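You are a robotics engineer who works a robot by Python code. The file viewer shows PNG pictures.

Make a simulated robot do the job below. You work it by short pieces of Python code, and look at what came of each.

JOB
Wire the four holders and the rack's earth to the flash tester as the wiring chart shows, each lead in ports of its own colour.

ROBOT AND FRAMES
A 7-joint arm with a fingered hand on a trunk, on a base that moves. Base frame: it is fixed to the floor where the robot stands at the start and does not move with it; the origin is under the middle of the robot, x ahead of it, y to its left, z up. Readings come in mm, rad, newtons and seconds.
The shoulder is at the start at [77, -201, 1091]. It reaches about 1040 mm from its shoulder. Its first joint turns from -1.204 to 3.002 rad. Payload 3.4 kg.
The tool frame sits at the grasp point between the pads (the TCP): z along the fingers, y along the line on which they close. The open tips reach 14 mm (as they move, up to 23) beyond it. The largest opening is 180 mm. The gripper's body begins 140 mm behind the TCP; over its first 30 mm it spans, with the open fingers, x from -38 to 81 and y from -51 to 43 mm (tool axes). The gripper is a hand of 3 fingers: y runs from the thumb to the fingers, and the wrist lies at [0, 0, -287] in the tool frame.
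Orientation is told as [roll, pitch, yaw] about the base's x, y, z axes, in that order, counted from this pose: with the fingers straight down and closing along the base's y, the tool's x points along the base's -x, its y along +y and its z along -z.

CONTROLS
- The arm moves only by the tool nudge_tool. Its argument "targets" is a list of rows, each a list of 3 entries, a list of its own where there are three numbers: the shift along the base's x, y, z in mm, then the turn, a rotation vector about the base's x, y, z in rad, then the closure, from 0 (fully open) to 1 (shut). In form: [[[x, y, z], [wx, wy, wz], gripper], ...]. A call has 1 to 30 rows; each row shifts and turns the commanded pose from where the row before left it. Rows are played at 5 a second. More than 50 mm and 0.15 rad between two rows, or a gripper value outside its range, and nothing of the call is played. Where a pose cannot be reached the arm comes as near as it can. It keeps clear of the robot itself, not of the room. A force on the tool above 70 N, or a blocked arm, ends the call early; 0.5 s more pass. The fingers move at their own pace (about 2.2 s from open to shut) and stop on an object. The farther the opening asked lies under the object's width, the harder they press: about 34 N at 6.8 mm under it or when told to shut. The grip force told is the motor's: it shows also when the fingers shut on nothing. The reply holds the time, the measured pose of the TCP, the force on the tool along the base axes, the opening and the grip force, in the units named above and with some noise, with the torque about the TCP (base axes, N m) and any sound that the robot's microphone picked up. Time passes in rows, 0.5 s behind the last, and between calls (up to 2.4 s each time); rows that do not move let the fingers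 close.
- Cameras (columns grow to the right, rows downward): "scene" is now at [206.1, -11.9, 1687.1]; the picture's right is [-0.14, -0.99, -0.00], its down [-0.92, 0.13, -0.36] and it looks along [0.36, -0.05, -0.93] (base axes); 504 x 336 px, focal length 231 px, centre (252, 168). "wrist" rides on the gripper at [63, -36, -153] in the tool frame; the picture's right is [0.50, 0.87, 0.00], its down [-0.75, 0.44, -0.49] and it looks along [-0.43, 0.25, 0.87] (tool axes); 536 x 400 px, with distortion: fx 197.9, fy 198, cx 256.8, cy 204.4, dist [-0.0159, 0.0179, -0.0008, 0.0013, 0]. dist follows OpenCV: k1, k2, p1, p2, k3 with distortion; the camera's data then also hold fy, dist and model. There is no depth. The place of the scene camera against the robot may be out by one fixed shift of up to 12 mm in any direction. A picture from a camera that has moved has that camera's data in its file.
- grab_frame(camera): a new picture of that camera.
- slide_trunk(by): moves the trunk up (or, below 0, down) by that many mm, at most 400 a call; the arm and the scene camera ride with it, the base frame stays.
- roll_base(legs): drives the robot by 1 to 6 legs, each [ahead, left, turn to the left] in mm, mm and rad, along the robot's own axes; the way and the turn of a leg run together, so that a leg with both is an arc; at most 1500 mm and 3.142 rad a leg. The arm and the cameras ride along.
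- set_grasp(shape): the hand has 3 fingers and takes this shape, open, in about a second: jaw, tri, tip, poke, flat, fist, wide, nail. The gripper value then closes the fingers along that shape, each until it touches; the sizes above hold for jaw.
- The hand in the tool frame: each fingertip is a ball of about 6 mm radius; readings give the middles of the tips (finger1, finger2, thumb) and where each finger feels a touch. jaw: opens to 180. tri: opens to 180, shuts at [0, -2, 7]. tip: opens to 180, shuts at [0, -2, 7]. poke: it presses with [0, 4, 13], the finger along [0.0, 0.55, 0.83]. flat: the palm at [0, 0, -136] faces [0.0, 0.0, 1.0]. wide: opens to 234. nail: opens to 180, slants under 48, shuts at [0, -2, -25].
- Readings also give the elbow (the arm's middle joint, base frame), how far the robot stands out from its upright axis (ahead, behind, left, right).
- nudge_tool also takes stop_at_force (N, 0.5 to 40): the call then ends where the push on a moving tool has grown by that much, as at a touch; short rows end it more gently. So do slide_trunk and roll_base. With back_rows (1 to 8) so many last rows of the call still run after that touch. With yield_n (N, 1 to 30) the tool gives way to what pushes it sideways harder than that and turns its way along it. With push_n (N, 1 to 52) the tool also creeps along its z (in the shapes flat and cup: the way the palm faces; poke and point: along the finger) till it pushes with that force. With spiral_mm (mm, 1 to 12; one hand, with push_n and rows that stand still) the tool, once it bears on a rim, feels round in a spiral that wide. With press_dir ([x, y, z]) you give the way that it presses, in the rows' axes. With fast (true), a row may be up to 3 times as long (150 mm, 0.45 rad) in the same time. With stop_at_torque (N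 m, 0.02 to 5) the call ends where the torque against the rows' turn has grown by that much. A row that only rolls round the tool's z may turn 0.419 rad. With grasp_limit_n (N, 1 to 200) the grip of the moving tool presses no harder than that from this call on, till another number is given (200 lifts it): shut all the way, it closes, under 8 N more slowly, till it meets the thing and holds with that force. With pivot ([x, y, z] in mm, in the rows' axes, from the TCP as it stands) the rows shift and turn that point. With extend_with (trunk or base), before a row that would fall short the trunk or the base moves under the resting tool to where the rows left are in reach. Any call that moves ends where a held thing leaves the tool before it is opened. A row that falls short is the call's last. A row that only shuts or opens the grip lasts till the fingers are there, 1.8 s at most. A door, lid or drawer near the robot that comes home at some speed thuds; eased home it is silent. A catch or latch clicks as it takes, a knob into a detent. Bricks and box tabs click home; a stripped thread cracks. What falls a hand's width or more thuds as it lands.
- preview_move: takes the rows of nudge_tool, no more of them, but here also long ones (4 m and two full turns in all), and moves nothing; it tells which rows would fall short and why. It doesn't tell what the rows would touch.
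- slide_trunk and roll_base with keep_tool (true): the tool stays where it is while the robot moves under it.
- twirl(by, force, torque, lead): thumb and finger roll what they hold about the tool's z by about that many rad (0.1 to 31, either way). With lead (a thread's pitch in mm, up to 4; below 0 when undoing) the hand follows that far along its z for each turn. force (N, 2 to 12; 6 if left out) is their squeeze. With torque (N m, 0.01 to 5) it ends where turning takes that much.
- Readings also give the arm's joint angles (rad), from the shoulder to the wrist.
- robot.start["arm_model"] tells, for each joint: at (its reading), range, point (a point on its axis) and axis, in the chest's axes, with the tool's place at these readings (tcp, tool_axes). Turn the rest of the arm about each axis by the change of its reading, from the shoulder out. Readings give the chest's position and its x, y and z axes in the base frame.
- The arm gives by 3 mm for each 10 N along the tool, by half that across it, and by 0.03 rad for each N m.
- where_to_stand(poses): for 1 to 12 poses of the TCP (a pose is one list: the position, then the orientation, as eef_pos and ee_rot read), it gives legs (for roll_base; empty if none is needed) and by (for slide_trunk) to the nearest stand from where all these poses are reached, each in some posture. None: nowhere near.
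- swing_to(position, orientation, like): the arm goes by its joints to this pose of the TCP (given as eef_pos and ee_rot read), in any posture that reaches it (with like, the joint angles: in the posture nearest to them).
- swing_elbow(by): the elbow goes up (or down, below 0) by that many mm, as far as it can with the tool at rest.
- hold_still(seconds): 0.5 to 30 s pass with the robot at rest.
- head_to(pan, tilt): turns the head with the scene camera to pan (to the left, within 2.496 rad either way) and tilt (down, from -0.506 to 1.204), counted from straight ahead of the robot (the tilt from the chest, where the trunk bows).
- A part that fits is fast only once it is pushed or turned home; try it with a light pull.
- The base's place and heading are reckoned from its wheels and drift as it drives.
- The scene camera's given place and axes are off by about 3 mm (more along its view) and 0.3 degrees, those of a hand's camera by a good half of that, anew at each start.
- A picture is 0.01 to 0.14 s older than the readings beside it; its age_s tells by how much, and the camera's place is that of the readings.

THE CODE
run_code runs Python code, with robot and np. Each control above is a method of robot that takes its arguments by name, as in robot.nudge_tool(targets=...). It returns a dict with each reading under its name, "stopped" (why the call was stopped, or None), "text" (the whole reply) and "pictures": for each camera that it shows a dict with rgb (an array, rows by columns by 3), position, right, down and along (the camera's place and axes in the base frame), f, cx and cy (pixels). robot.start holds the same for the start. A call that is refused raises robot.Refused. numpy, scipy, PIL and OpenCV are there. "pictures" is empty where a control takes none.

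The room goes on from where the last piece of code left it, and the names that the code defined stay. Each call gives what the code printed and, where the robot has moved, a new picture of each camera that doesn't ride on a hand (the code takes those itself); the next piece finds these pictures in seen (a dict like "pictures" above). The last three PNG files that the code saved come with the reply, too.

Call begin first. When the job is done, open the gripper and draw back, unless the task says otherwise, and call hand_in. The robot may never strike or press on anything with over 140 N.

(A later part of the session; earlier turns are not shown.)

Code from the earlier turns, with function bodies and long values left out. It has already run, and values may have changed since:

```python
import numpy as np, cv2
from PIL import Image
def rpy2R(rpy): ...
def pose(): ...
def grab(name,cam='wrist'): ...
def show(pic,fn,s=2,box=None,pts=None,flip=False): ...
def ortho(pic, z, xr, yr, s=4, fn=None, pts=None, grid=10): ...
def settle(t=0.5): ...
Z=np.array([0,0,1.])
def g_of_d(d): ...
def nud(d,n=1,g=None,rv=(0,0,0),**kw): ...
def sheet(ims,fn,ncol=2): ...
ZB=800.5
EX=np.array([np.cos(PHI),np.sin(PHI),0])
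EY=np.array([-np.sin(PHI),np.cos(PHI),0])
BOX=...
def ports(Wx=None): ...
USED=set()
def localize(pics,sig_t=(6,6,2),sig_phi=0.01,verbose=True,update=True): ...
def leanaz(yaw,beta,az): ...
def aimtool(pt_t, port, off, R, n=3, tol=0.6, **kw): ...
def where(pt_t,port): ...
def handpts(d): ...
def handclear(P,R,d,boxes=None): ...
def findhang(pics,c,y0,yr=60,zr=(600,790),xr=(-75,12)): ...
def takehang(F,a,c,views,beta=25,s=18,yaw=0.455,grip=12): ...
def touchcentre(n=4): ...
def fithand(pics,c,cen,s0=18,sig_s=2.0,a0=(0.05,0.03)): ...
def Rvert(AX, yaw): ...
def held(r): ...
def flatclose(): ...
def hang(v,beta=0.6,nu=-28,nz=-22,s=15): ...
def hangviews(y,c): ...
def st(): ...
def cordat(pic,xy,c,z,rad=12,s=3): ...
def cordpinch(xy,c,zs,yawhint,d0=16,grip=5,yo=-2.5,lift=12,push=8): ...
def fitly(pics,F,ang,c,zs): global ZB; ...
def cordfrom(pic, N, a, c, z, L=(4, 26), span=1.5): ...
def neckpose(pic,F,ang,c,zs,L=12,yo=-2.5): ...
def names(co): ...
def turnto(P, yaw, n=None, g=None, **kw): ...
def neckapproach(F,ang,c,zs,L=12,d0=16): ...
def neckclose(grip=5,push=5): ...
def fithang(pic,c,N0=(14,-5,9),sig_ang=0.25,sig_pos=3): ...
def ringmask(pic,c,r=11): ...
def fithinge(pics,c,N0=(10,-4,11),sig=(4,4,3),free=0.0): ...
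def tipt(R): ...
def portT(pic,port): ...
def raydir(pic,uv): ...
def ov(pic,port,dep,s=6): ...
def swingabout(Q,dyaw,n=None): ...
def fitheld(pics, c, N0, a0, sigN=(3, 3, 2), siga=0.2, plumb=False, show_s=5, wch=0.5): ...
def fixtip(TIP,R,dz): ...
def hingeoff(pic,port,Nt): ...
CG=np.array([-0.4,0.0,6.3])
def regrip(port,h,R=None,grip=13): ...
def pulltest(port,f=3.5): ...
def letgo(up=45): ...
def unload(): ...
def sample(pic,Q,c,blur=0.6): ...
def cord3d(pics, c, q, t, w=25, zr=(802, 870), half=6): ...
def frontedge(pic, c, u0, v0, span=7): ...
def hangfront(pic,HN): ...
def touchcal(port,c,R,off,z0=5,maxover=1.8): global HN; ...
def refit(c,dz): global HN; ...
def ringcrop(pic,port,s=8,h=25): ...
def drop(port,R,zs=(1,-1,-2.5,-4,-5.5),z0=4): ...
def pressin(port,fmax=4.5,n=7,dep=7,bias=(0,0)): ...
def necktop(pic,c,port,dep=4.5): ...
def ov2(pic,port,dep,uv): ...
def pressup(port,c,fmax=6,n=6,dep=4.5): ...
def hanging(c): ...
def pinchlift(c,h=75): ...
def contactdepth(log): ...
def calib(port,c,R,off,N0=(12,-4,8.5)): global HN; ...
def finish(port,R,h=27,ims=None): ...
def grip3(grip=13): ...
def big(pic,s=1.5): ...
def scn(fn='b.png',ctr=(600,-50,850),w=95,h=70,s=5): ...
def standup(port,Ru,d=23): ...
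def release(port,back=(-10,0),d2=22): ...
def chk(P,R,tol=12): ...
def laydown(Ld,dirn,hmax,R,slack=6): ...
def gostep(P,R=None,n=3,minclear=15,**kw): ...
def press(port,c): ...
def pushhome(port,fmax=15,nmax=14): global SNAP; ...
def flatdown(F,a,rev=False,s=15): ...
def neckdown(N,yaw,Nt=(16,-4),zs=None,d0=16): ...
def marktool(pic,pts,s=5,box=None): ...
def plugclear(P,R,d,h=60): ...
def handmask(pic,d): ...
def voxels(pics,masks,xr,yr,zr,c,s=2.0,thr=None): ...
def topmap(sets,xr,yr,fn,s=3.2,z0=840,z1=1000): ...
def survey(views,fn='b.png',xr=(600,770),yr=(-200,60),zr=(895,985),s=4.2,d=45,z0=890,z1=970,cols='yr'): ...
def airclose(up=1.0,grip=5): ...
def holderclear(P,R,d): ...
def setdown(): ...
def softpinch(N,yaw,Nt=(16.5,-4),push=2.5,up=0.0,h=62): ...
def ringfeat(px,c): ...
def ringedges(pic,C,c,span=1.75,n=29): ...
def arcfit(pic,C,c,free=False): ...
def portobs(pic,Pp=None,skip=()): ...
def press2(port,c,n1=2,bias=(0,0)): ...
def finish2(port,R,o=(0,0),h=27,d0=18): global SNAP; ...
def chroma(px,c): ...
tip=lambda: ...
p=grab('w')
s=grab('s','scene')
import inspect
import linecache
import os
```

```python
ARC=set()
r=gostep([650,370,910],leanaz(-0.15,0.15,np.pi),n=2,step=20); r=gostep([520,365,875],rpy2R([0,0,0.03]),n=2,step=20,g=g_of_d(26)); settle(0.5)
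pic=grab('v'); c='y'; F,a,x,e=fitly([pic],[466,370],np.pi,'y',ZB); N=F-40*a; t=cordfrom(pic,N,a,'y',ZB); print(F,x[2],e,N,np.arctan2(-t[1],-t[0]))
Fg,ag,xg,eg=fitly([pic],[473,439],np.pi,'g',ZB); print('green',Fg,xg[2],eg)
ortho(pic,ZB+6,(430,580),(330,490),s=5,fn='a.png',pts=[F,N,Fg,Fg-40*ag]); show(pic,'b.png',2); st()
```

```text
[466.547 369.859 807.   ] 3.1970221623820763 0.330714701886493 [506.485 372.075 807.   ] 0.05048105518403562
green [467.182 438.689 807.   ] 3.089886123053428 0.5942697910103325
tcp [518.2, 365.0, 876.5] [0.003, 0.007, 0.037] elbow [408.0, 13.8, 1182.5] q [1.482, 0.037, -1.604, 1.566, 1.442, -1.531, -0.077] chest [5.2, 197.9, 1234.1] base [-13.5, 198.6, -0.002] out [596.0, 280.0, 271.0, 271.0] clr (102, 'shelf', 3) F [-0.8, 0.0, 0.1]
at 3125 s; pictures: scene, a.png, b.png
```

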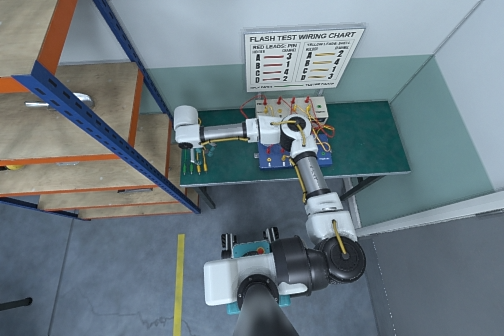

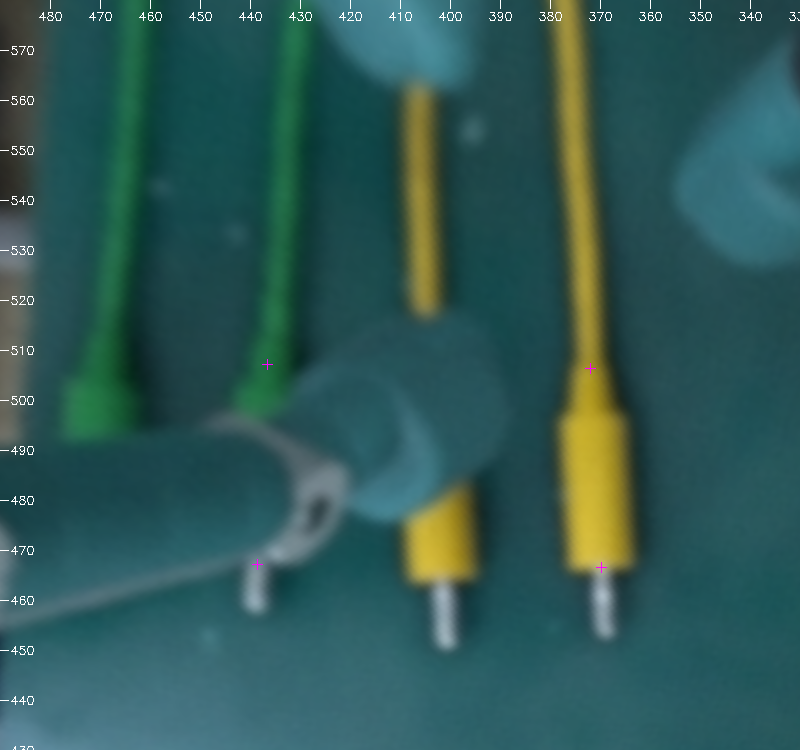

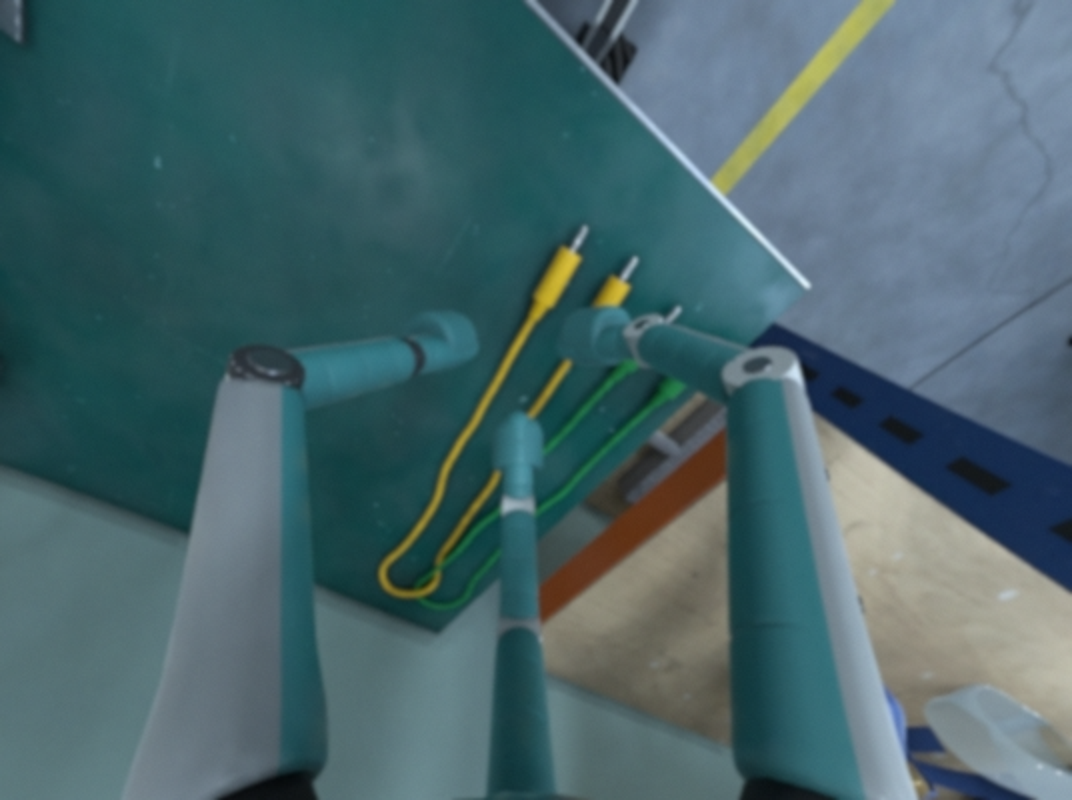

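```python
pic=softpinch(N,0.05,Nt=(16.5,-4),push=2.5); show(pic,'b.png',2); st()
```

```text
err [ 0.149 -0.499  6.367]
F [0.2, 0.1, 0.3] w 19.4 gf 0.1 tips [[14, 8, 8], [-14, 8, 8], [0, -16, 7]] touch [None, None, [-0.4, -18.5, 14.4]] stopped in row 11: the force on the tool changed by as much as was asked; the commanded pose now lies on the row's line, as far along as the tool got
err [ 0.42 -1.16  0.14]
h 15.439502493919576
F [2.0, -0.7, 2.1] w 0.0 gf 5.3 tips [[5, 4, 8], [-6, 4, 9], [0, -8, 8]] touch [None, [-5.3, 2.3, 14.5], None] 
F [0.7, -0.2, 0.2] w 0.0 gf 5.0 tips [[5, 4, 8], [-5, 4, 9], [0, -8, 8]] touch None 
tcp [524.2, 376.5, 889.0] [0.006, 0.0, 0.049] elbow [400.4, 27.0, 1183.6] q [1.482, 0.01, -1.567, 1.529, 1.438, -1.562, -0.106] chest [5.1, 199.4, 1233.7] base [-13.5, 198.6, -0.002] out [590.0, 280.0, 271.0, 271.0] clr (91, 'shelf', 3) F [-0.2, -0.4, 0.0]
at 3138 s; pictures: scene, a.png, b.png
```

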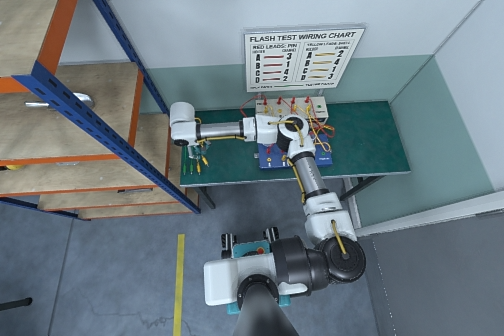

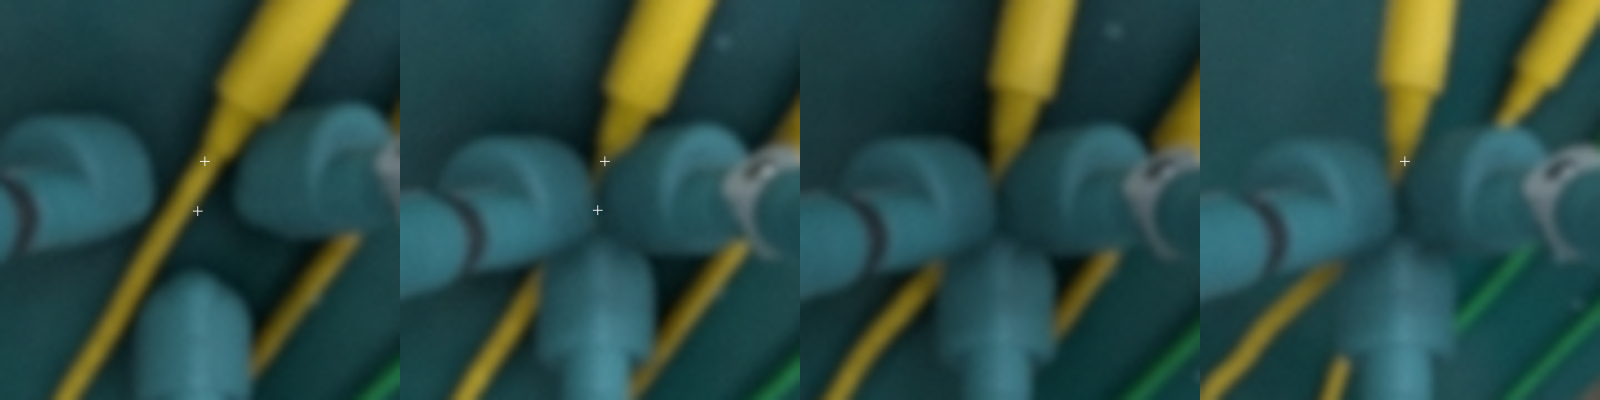

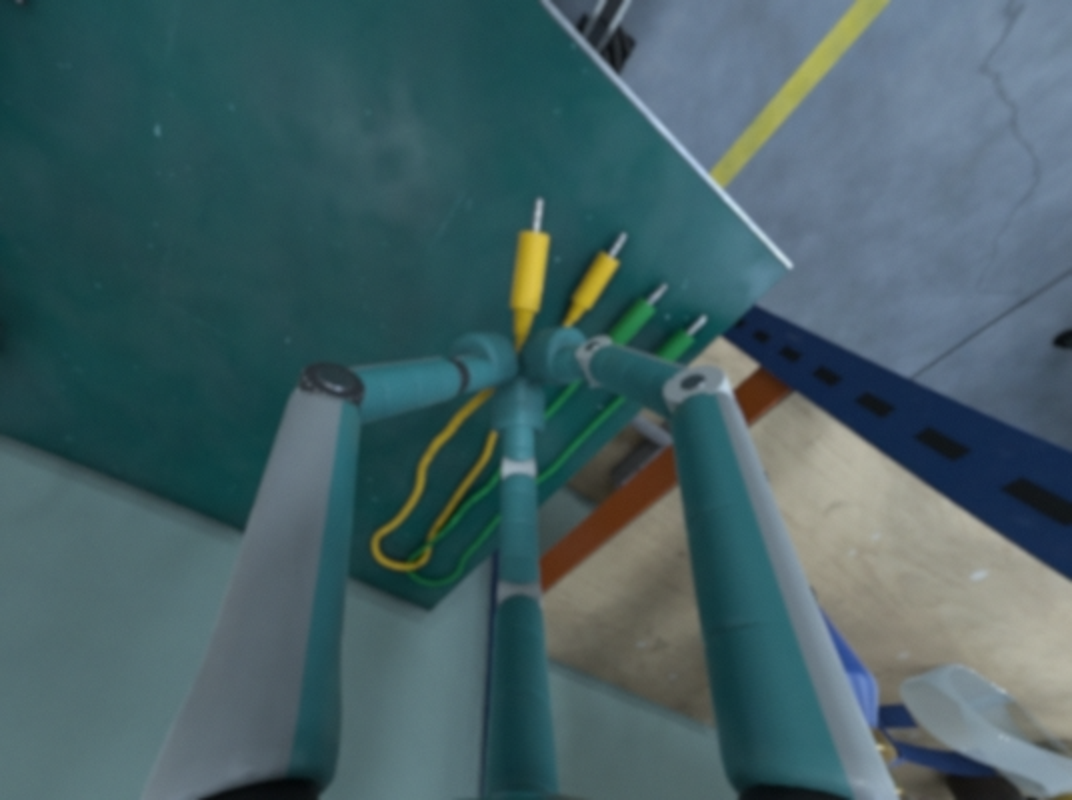

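```python
nud([0,-40,-10],5)
F0,ang=setdown(); pic=grab('v'); F,a,x,e=fitly([pic],F0[:2],ang,'y',ZB); N=F-40*a; t=cordfrom(pic,N,a,'y',ZB); print(F0,ang,F,x[2],e,N,np.arctan2(-t[1],-t[0]))
ortho(pic,ZB+6,(440,570),(280,410),s=6,fn='c.png',pts=[F,N]); show(pic,'b.png',2)
```

```text
F [-0.1, -0.6, 0.6] w 0.0 gf 4.7 tips [[5, 4, 8], [-5, 4, 8], [0, -6, 8]] touch None stopped in row 12: the force on the tool changed by as much as was asked; the commanded pose now lies on the row's line, as far along as the tool got
[479.257 308.056 817.056] -2.5707139496397637 [476.159 302.219 807.   ] -2.741347497096921 0.31252660879678773 [512.997 317.805 807.   ] 0.8237419810395092
at 3150 s; pictures: scene, c.png, b.png
```

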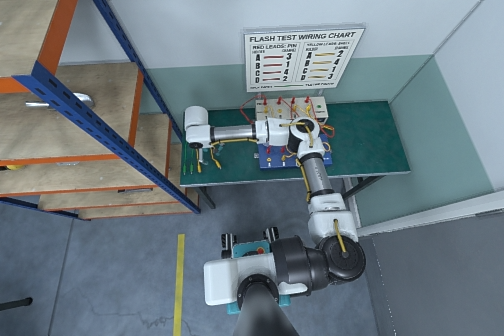

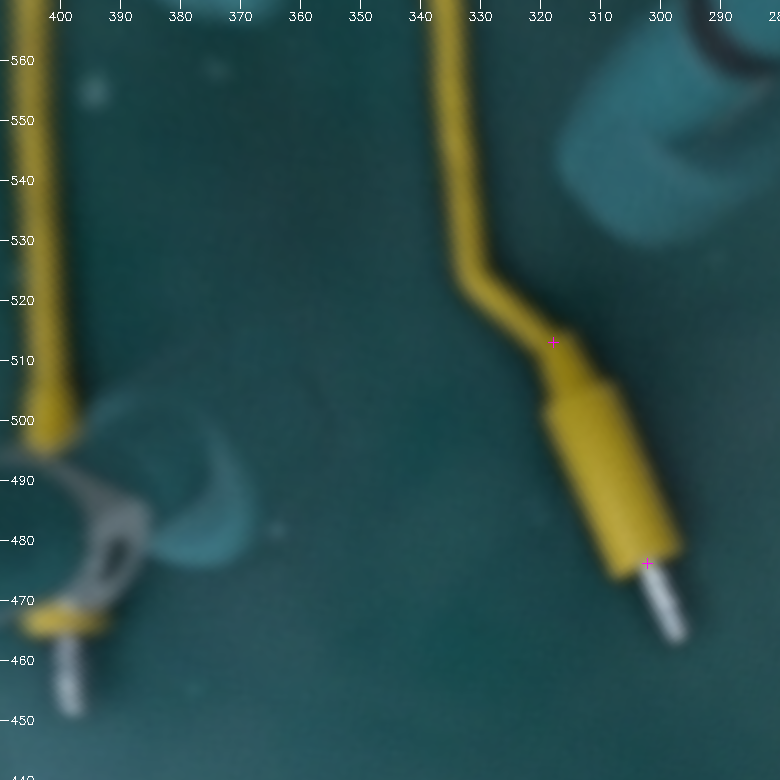

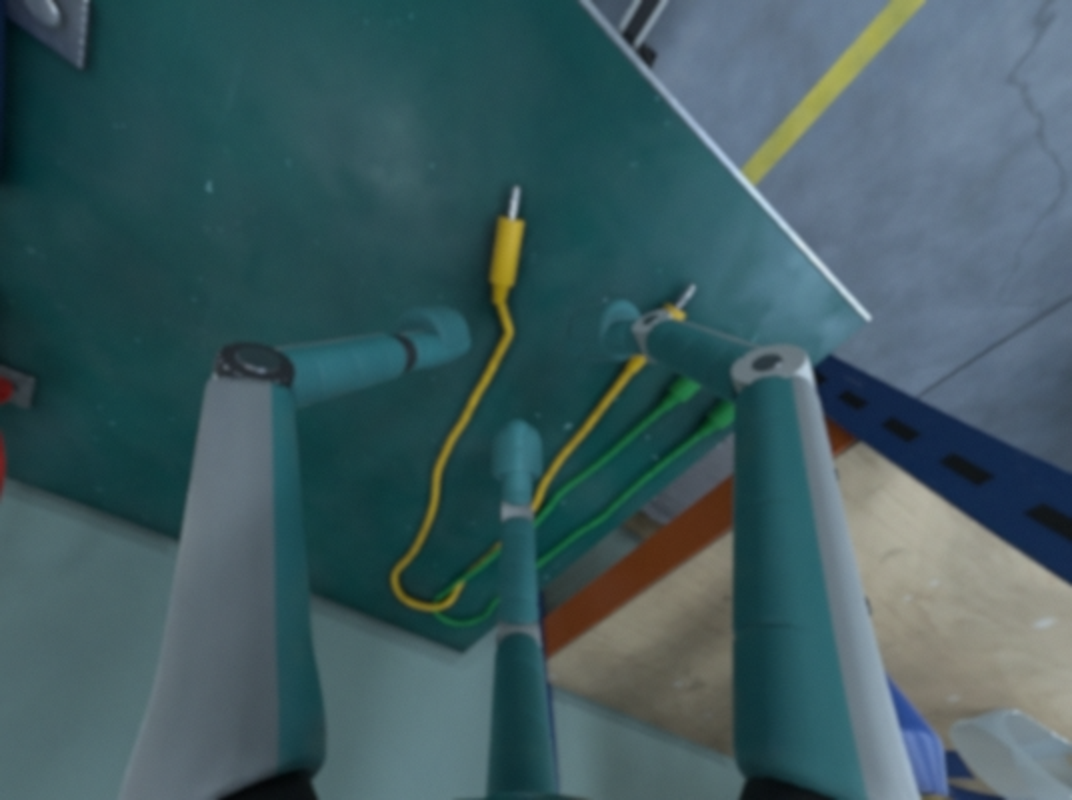

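```python
pic=softpinch(N,0.52,Nt=(17.5,-8.5),push=2.5); show(pic,'b.png',2); st()
```

```text
err [-1.182  1.083  5.383]
F [-0.4, -0.6, 0.9] w 20.1 gf 0.1 tips [[15, 8, 7], [-14, 8, 7], [0, -16, 7]] touch [None, [-15.3, 7.1, 14.9], None] stopped in row 12: the force on the tool changed by as much as was asked; the commanded pose now lies on the row's line, as far along as the tool got
err [-0.465  0.461 -0.717]
h 14.5832390409671
F [-0.5, 0.9, 3.0] w 0.0 gf 5.1 tips [[7, 4, 9], [-5, 4, 9], [0, -7, 9]] touch [[7.2, 3.2, 16.4], [-4.7, 0.8, 14.4], None] 
F [-0.5, -0.6, 0.4] w 0.0 gf 5.1 tips [[7, 4, 9], [-5, 4, 9], [0, -7, 9]] touch None 
tcp [522.1, 334.3, 887.6] [0.004, 0.0, 0.52] elbow [403.3, -11.9, 1185.3] q [1.478, 0.113, -1.571, 1.635, 1.436, -1.564, -0.572] chest [5.1, 197.7, 1236.3] base [-13.5, 198.6, -0.002] out [578.0, 280.0, 271.0, 279.0] clr (132, 'shelf', 3) F [0.2, -0.9, -0.1]
at 3165 s; pictures: scene, a.png, b.png
```

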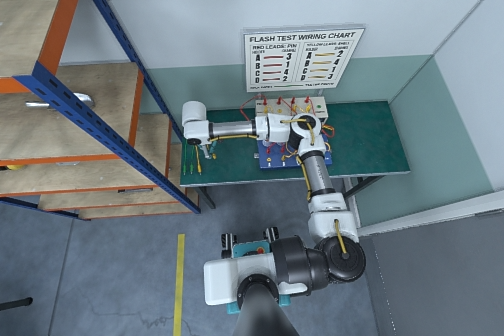

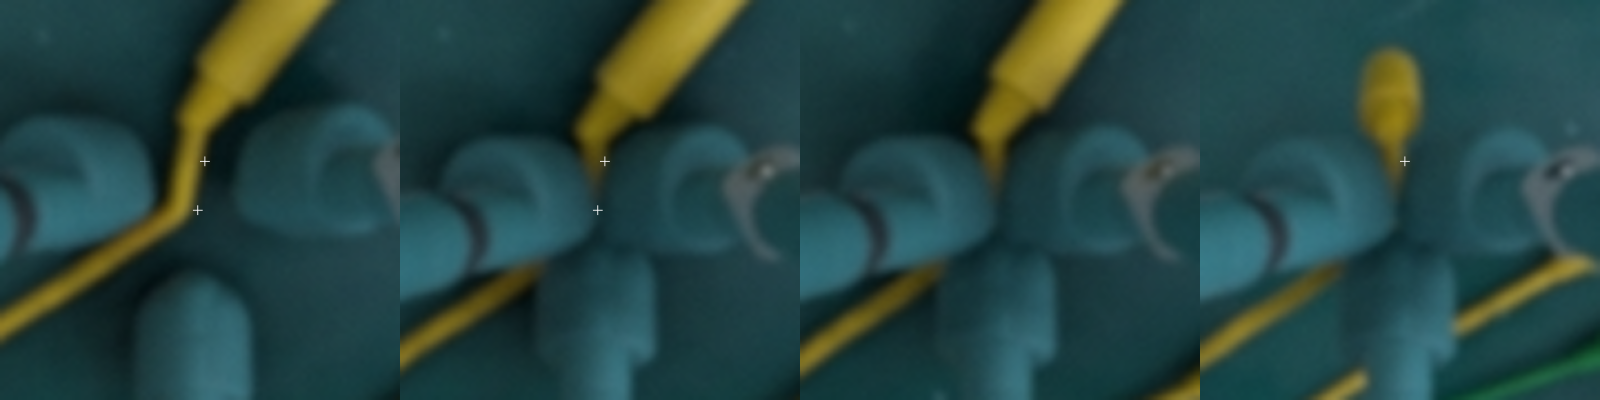

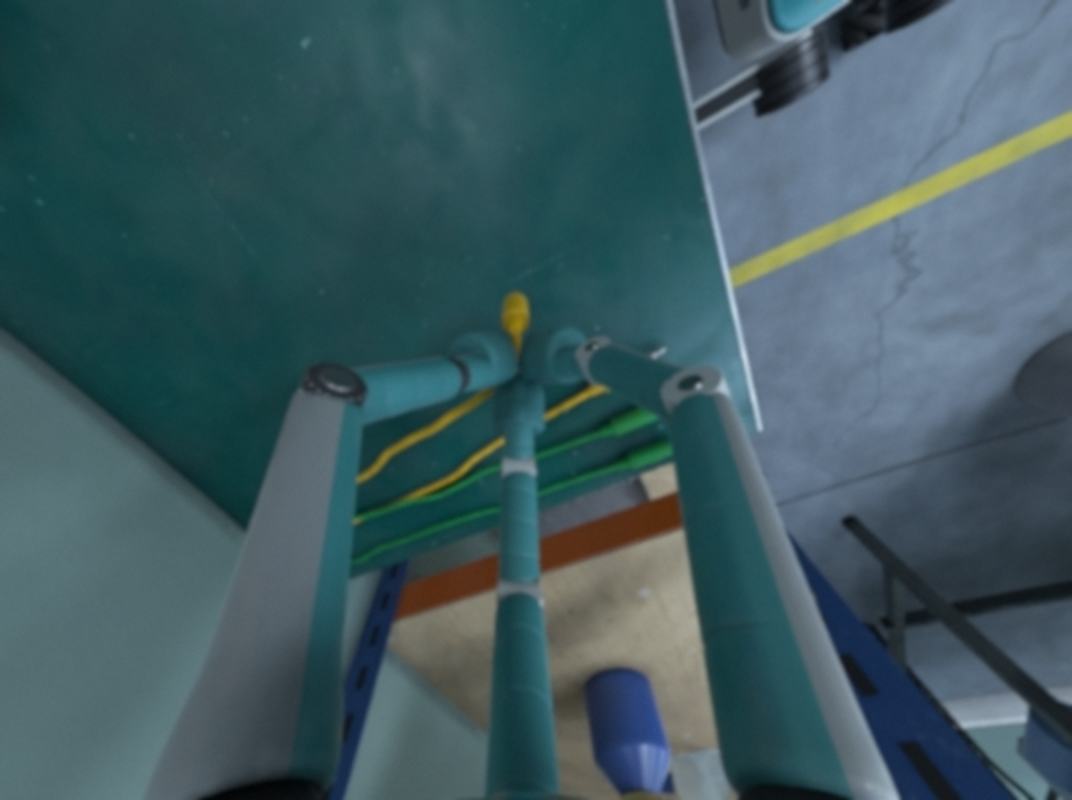

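```python
r=gostep([500,220,930],rpy2R([0,0,0.8]),n=2,step=10,astep=0.05,stop_at_force=2.5); scn('a.png',(600,330,810),70,65,6); show(grab('w'),'b.png',2); st()
port='Ay'; c='y'; T=ports()[port]; Rl=leanaz(1.05,0.35,-1.57); HN=np.array([17,-10,9.5]); off=EY*25+EX*0
for P_ in (T+Z*36-Rl@HN,T+Z*54+off-Rl@HN): print(handclear(P_,Rl,7),plugclear(P_,Rl,7,h=45))
print({k:v.round(0) for k,v in ports().items()}); print(BOX)
```

```text
tcp [501.5, 221.2, 929.4] [-0.001, -0.001, 0.801] elbow [384.5, -127.6, 1208.1] q [1.538, 0.408, -1.529, 1.948, 1.508, -1.609, -0.84] chest [4.7, 197.9, 1235.0] base [-13.5, 198.6, -0.002] out [563.0, 280.0, 271.0, 390.0] clr (191, 'rack', 4) F [-0.1, -0.2, -0.9]
(35.3, 'rackbody') (13.5, 'Ar')
(52.2, 'rack') (34.8, 'Ar')
{'Ay': array([472.,  67., 837.]), 'Ar': array([512.,  64., 837.]), '1y': array([695.,  51., 901.]), '1r': array([741.,  47., 901.]), 'By': array([467.,  -1., 837.]), 'Br': array([507.,  -4., 837.]), '2y': array([690., -17., 901.]), '2r': array([736., -21., 901.]), 'Cy': array([462., -69., 837.]), 'Cr': array([502., -72., 837.]), '3y': array([685., -85., 901.]), '3r': array([731., -89., 901.]), 'Dy': array([ 457., -137.,  837.]), 'Dr': array([ 497., -140.,  837.]), '4y': array([ 680., -153.,  901.]), '4r': array([ 726., -157.,  901.]), 'Rg': array([ 468., -194.,  837.]), 'Tg': array([ 688., -210.,  901.])}
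{'bench': ([374, -585, 770], [790, 510, 801]), 'rack': ([540, -130, 800], [590, 125, 892]), 'tester': ([643, -190, 800], [762, 140, 901]), 'chart': ([765.5, -260, 948], [800, 190, 1260]), 'wall': ([790, -2000, 0], [900, 2000, 2500]), 'shelf': ([390, 562, 0], [800, 1500, 2000]), 'sidewall': ([-900, -700, 0], [900, -600, 2500]), 'rackbody': ([425, -200, 800], [600, 138, 837])}
at 3171 s; pictures: scene, a.png, b.png
```

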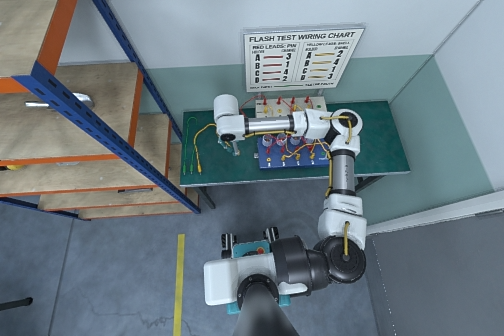

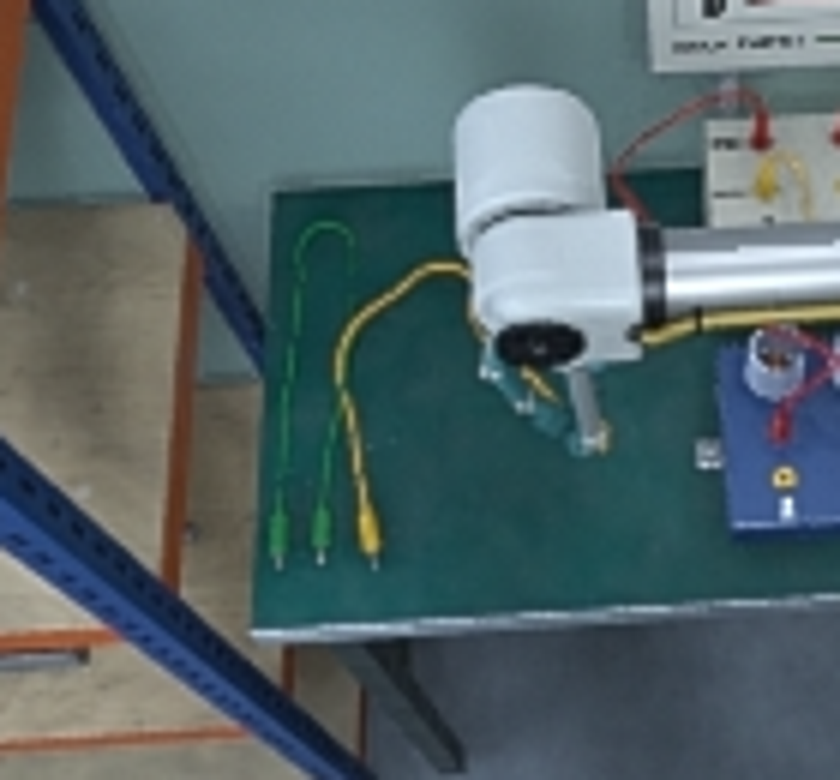

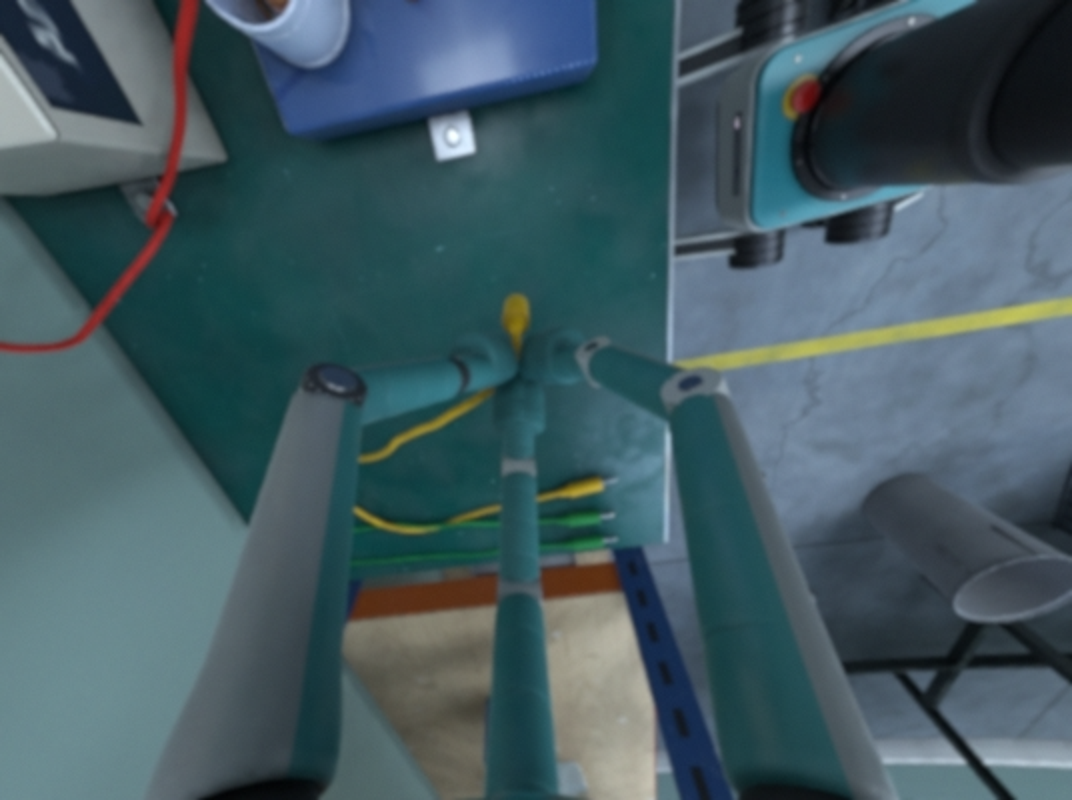

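```python
off=-EY*27+EX*0
for P_ in (T+Z*36-Rl@HN,T+Z*54+off-Rl@HN): print(handclear(P_,Rl,7),plugclear(P_,Rl,7,h=45))
r=gostep([475,130,960],leanaz(1.0,0.15,-1.57),n=2,step=10,astep=0.05,stop_at_force=2.5)
r=gostep(T+off+Z*115-Rl@HN,Rl,n=2,step=10,astep=0.05,stop_at_force=2.5); localize([grab('q')]); T=ports()[port]
r=gostep(T+off+Z*78-Rl@HN,Rl,n=1,step=8,stop_at_force=2.5); st(); show(grab('w'),'c.png',2); scn('b.png',(560,230,820),85,65,6)
```

```text
(35.3, 'rackbody') (13.5, 'Ar')
(52.0, 'rack') (28.5, 'Ar')
ports [['Ay']] shift [-1.903 -2.953 -0.153  0.002] rms px 0.01
tcp [467.6, 53.8, 928.9] [0.186, -0.302, 1.022] elbow [231.2, -322.9, 1191.7] q [1.372, 1.059, -1.375, 2.217, 1.621, -1.314, -1.497] chest [3.2, 193.5, 1239.1] base [-13.5, 198.6, -0.002] out [539.0, 280.0, 270.0, 599.0] clr (146, 'rack', 4) F [-0.1, -0.2, 0.0]
at 3183 s; pictures: scene, c.png, b.png
```

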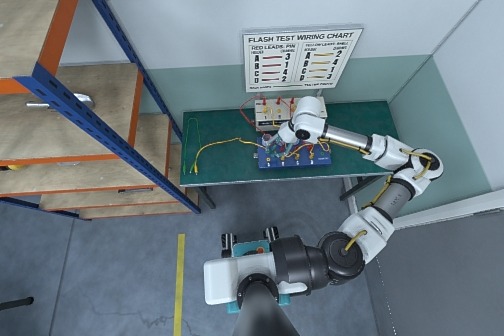

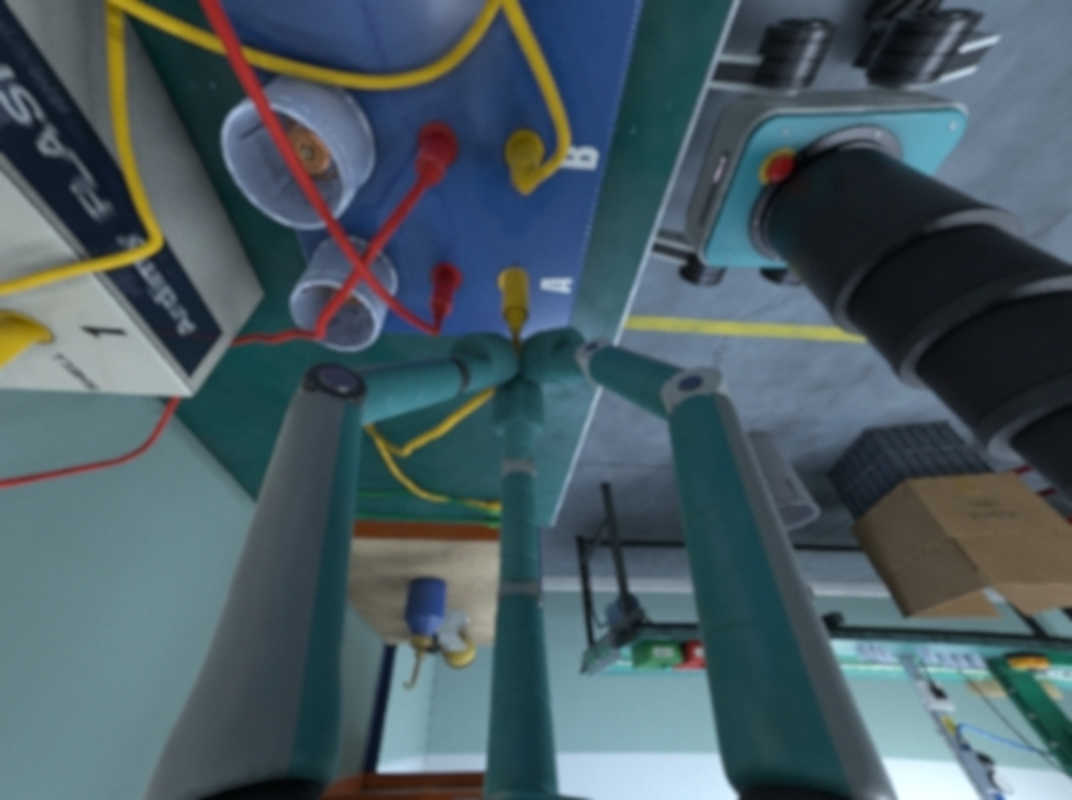

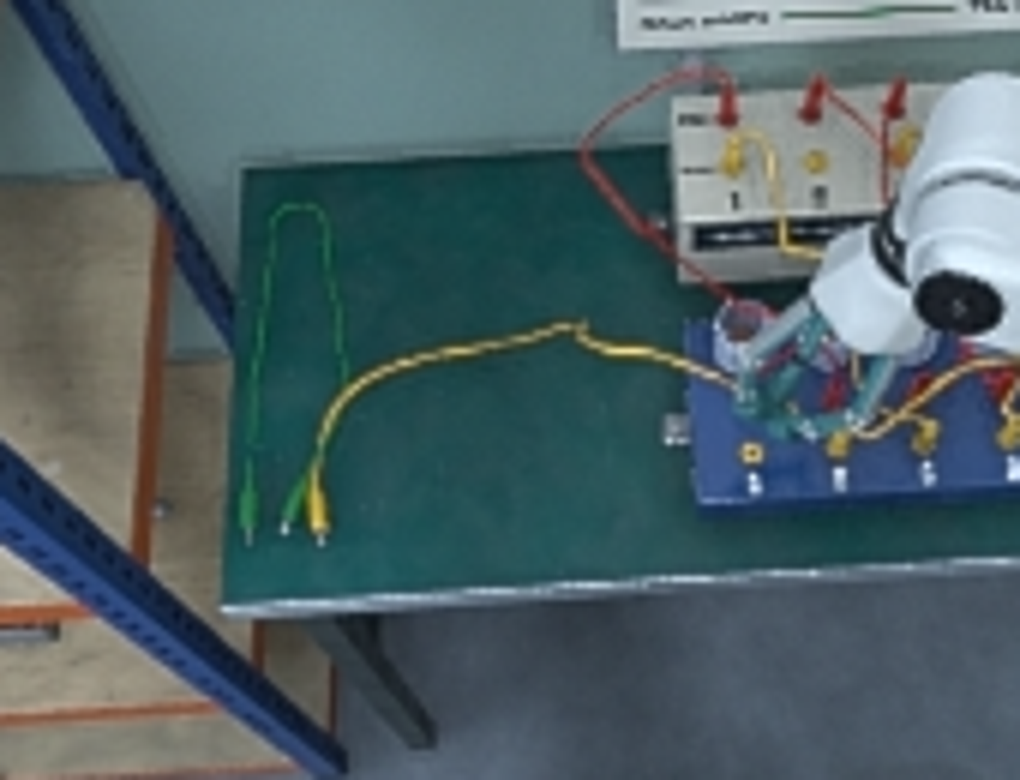

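```python
off=EY*25
r=gostep(T+off+Z*78-Rl@HN,Rl,n=1,step=8,stop_at_force=2.5); settle(1.0); localize([grab('q')]); T=ports()[port]
ARC={port}; ims=calib(port,c,Rl,off,N0=tuple(HN)); sheet([cv2.resize(i,(400,400)) for i in ims],'a.png',3); localize([grab('q')])
tip=lambda: HN+pose()[1].T@(-Z*54)
d,pic=aimtool(tip(),port,Z*7,Rl,n=1,tol=1); d,pic=aimtool(tip(),port,Z*4,Rl,n=3,tol=0.5); settle(1.0); d,pic=where(tip(),port); print(d,[o[0] for o in portobs(pic)]); show(pic,'c.png',2); Image.fromarray(ov(pic,port,-4)).save('b.png')
```

```text
ports [['Ay']] shift [ 1.181  1.594  0.062 -0.001] rms px 0.0
hinge [15.7 -9.9  9.5] 0.49
model 257.3 133.7 seen [257.6 133.9]
[ 1.31 -0.   -0.   -0.1 ]
[ 0.62 -0.02 -0.    0.1 ]
[ 0.   -0.01 -0.    1.3 ]
[-1.81  0.11  0.2  -0.4 ]
[-3.29  0.12  0.3   0.5 ]
[-3.29  0.17  0.3   0.4 ]
[-5.3  -0.36  1.8   0.4 ]
contact at -2.3
hinge [ 16.1 -10.1   7.2] -> [16.2 -9.8  7.2] 0.47
ports [['Ay']] shift [-0.047 -0.359 -0.016  0.   ] rms px 0.0
[-0.076  0.414  3.483] ['Ay']
at 3206 s; pictures: scene, a.png, c.png, b.png
```

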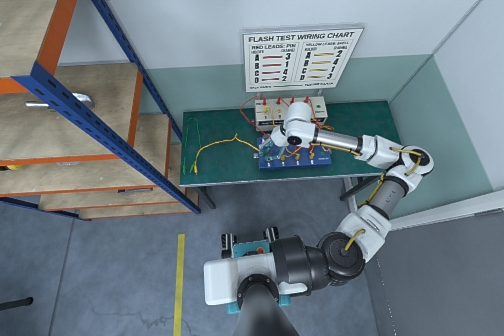

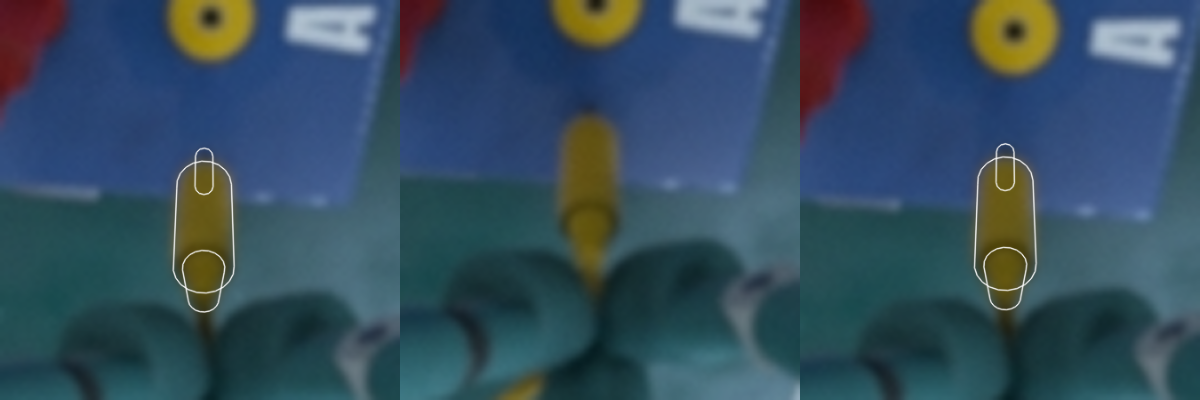

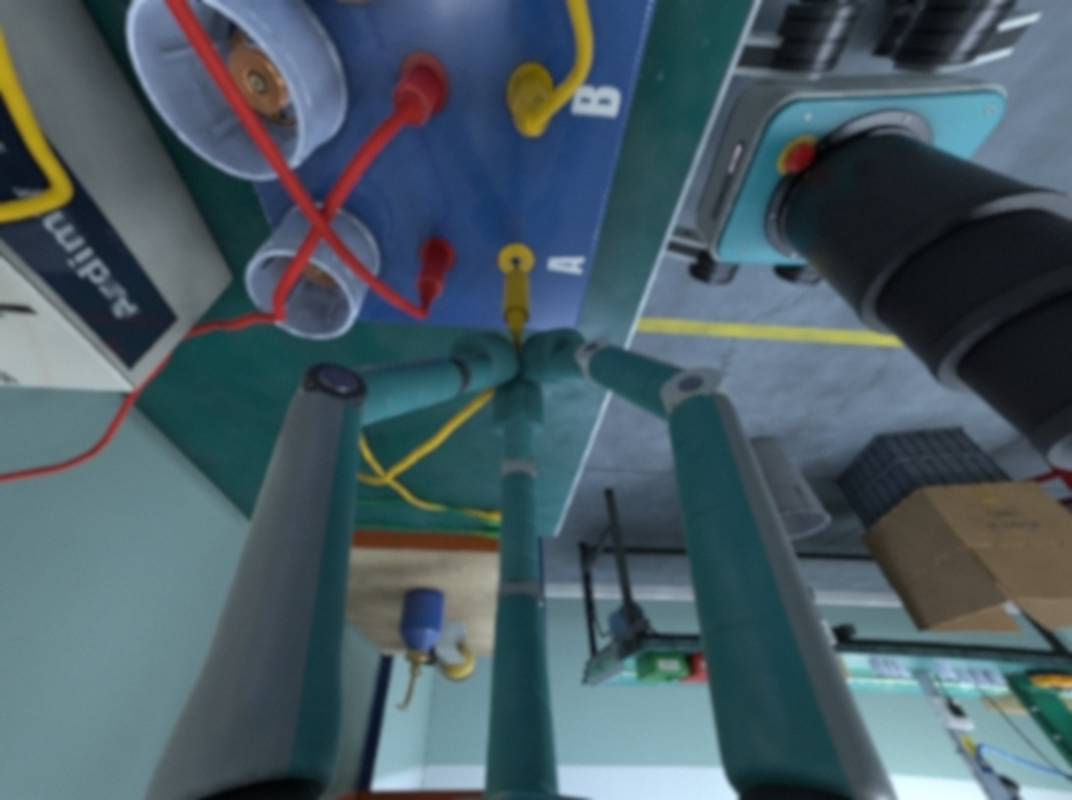

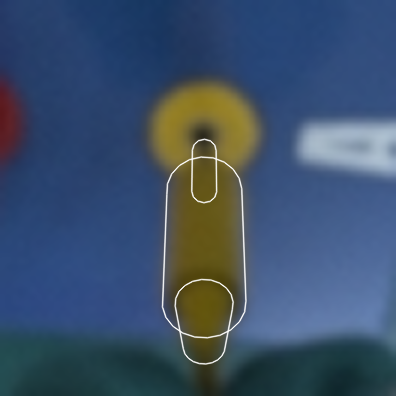

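```python
r,d,pic,im2=drop(port,Rl); sheet([cv2.resize(i,(300,300)) for i in im2],'b.png',3); Image.fromarray(cv2.resize(ov(pic,port,3.5),(600,600))).save('a.png'); st()
```

```text
[0.78 0.1  3.79]
[-0.1  -0.18  3.25] [-0.9, -0.3, -1.3]
[-0.63  0.63 -2.4 ] [0.6, -0.2, -0.2]
[ 0.54 -0.5  -2.33] [0.3, -0.7, -0.4]
[ 0.18  0.11 -4.34] [0.0, -0.5, 1.0]
[-0.6   1.05 -6.51] [-0.4, 0.5, 1.1]
tcp [468.6, 81.1, 898.8] [0.175, -0.298, 1.024] elbow [245.7, -307.6, 1176.4] q [1.337, 0.998, -1.419, 2.218, 1.524, -1.278, -1.433] chest [3.7, 194.4, 1236.7] base [-13.5, 198.6, -0.002] out [539.0, 280.0, 270.0, 584.0] clr (120, 'rack', 4) F [-0.4, 0.5, 1.1]
at 3218 s; pictures: scene, b.png, a.png
```

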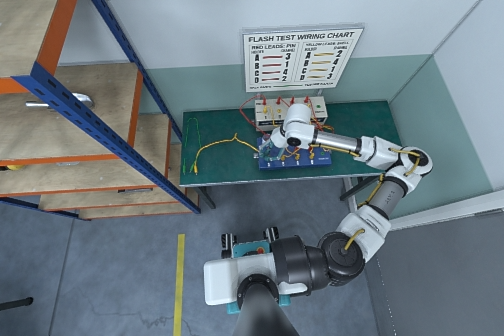

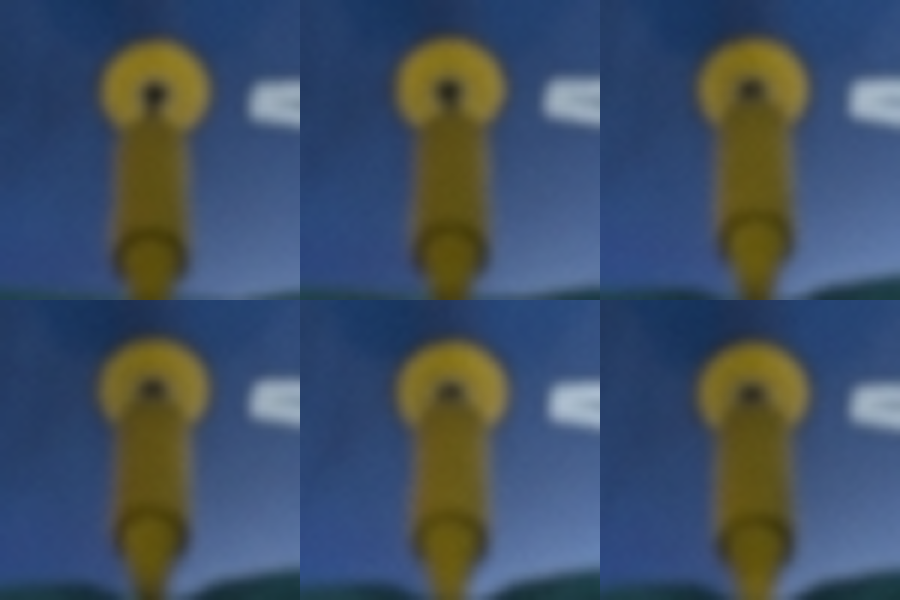

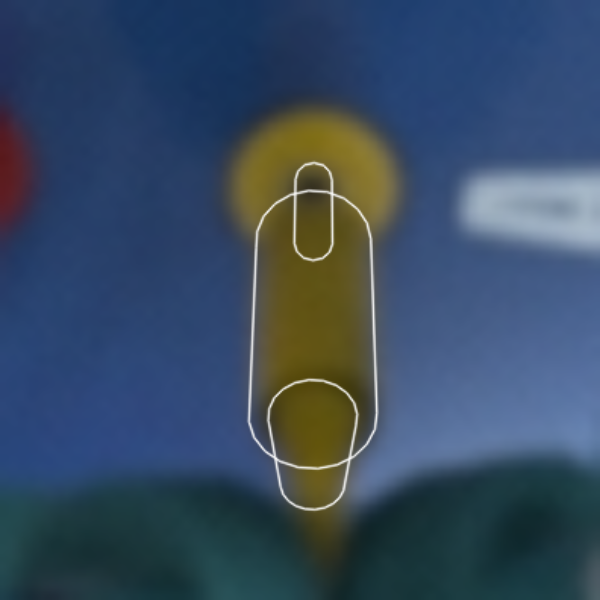

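```python
r,pic=press2(port,c,n1=3); st()
```

```text
[ 0.2 -0.5 -7.2] [-0.1, -0.3, 0.2] None
[  0.5  -0.8 -10. ] [0.7, -0.2, 0.1] None
[ -0.4  -1.  -11.3] [-0.7, -0.2, 0.8] None
0 off [-1.5  4.5] h 55.9 [-0.7, -0.2, 0.8] None
1 off [-1.8  1.3] h 53.6 [0.3, 1.0, 1.1] None
2 off [0.5 1.1] h 51.9 [0.0, -0.3, -0.1] None
3 off [ 0.3 -0.9] h 49.2 [0.0, -0.5, 0.9] None
4 off [0.4 1.5] h 47.5 [-0.6, 0.7, 2.0] None
5 off [-0.7  1.1] h 46.4 [0.2, -0.8, 3.5] [[6.1, 0.3, 5.6], None, None]
6 off [ 0.3 -0. ] h 43.9 [0.0, 0.6, 4.0] [[7.7, -0.2, 5.9], None, None]
7 off [ 0.2 -2.2] h 41.7 [0.3, -0.1, 3.0] [[8.3, -0.3, 6.0], None, None]
8 off [0.4 0.4] h 39.8 [-0.7, 0.6, 5.0] [[7.6, 0.6, 4.9], None, None]
0 off [0.3 2.2] h 39.8 [-0.7, 0.6, 5.0] [[7.6, 0.6, 4.9], None, None]
1 off [-1.3  0.4] h 39.7 [-0.1, 0.9, 5.3] [[8.4, 1.7, 4.1], None, [2.1, -4.0, 4.9]]
2 off [-0.2 -1.5] h 36.7 [0.3, 0.5, 7.7] [[8.3, 1.0, 4.7], None, [2.3, -4.1, 5.0]]
tcp [470.5, 74.2, 873.5] [0.174, -0.299, 1.025] elbow [241.4, -310.6, 1171.6] q [1.314, 1.002, -1.461, 2.196, 1.489, -1.234, -1.463] chest [3.4, 194.9, 1236.4] base [-13.5, 198.6, -0.002] out [541.0, 280.0, 270.0, 584.0] clr (98, 'rack', 4) F [0.3, 0.5, 7.7]
at 3237 s; pictures: scene, a.png
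```

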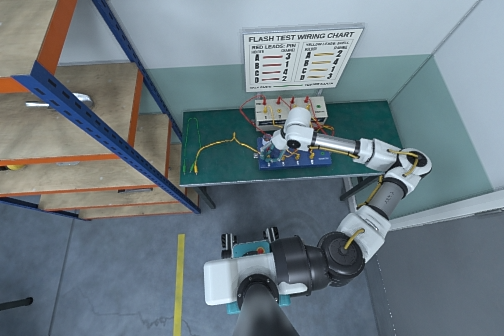

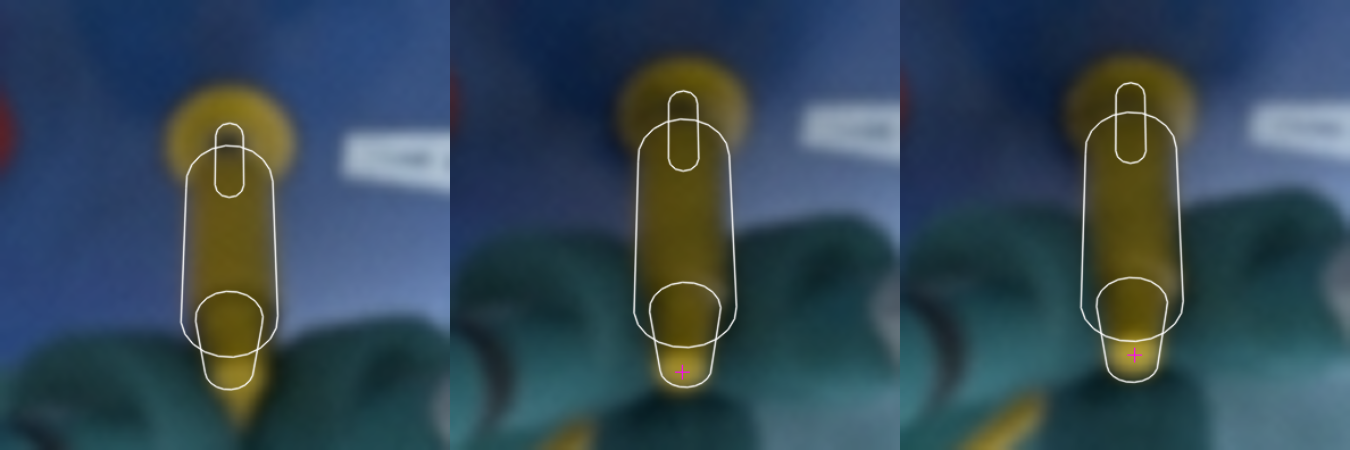

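```python
Ru=leanaz(0.95,0.05,np.pi); print(plugclear(T+Z*17-Ru@CG,Ru,17,h=48),handclear(T+Z*17-Ru@CG,Ru,17))
pic,im2=standup(port,Ru,d=17); sheet([cv2.resize(i,(450,450)) for i in im2],'a.png',2); st(); show(pic,'b.png',2); localize([pic]); print(necktop(pic,c,port,6)[0])
```

```text
(5.7, 'Ar') (6.5, 'rackbody')
[0.2, 0.3, 0.6] None
tcp [470.7, 62.5, 890.5] [-0.037, -0.03, 0.952] elbow [295.4, -270.4, 1184.0] q [1.424, 0.84, -1.536, 2.241, 1.358, -1.557, -1.126] chest [4.1, 194.9, 1235.5] base [-13.5, 198.6, -0.002] out [541.0, 280.0, 270.0, 540.0] clr (124, 'rack', 4) F [0.2, 0.3, 0.6]
ports [[]] shift [0. 0. 0. 0.] rms px None
[-5.509  4.754]
at 3241 s; pictures: scene, a.png, b.png
```

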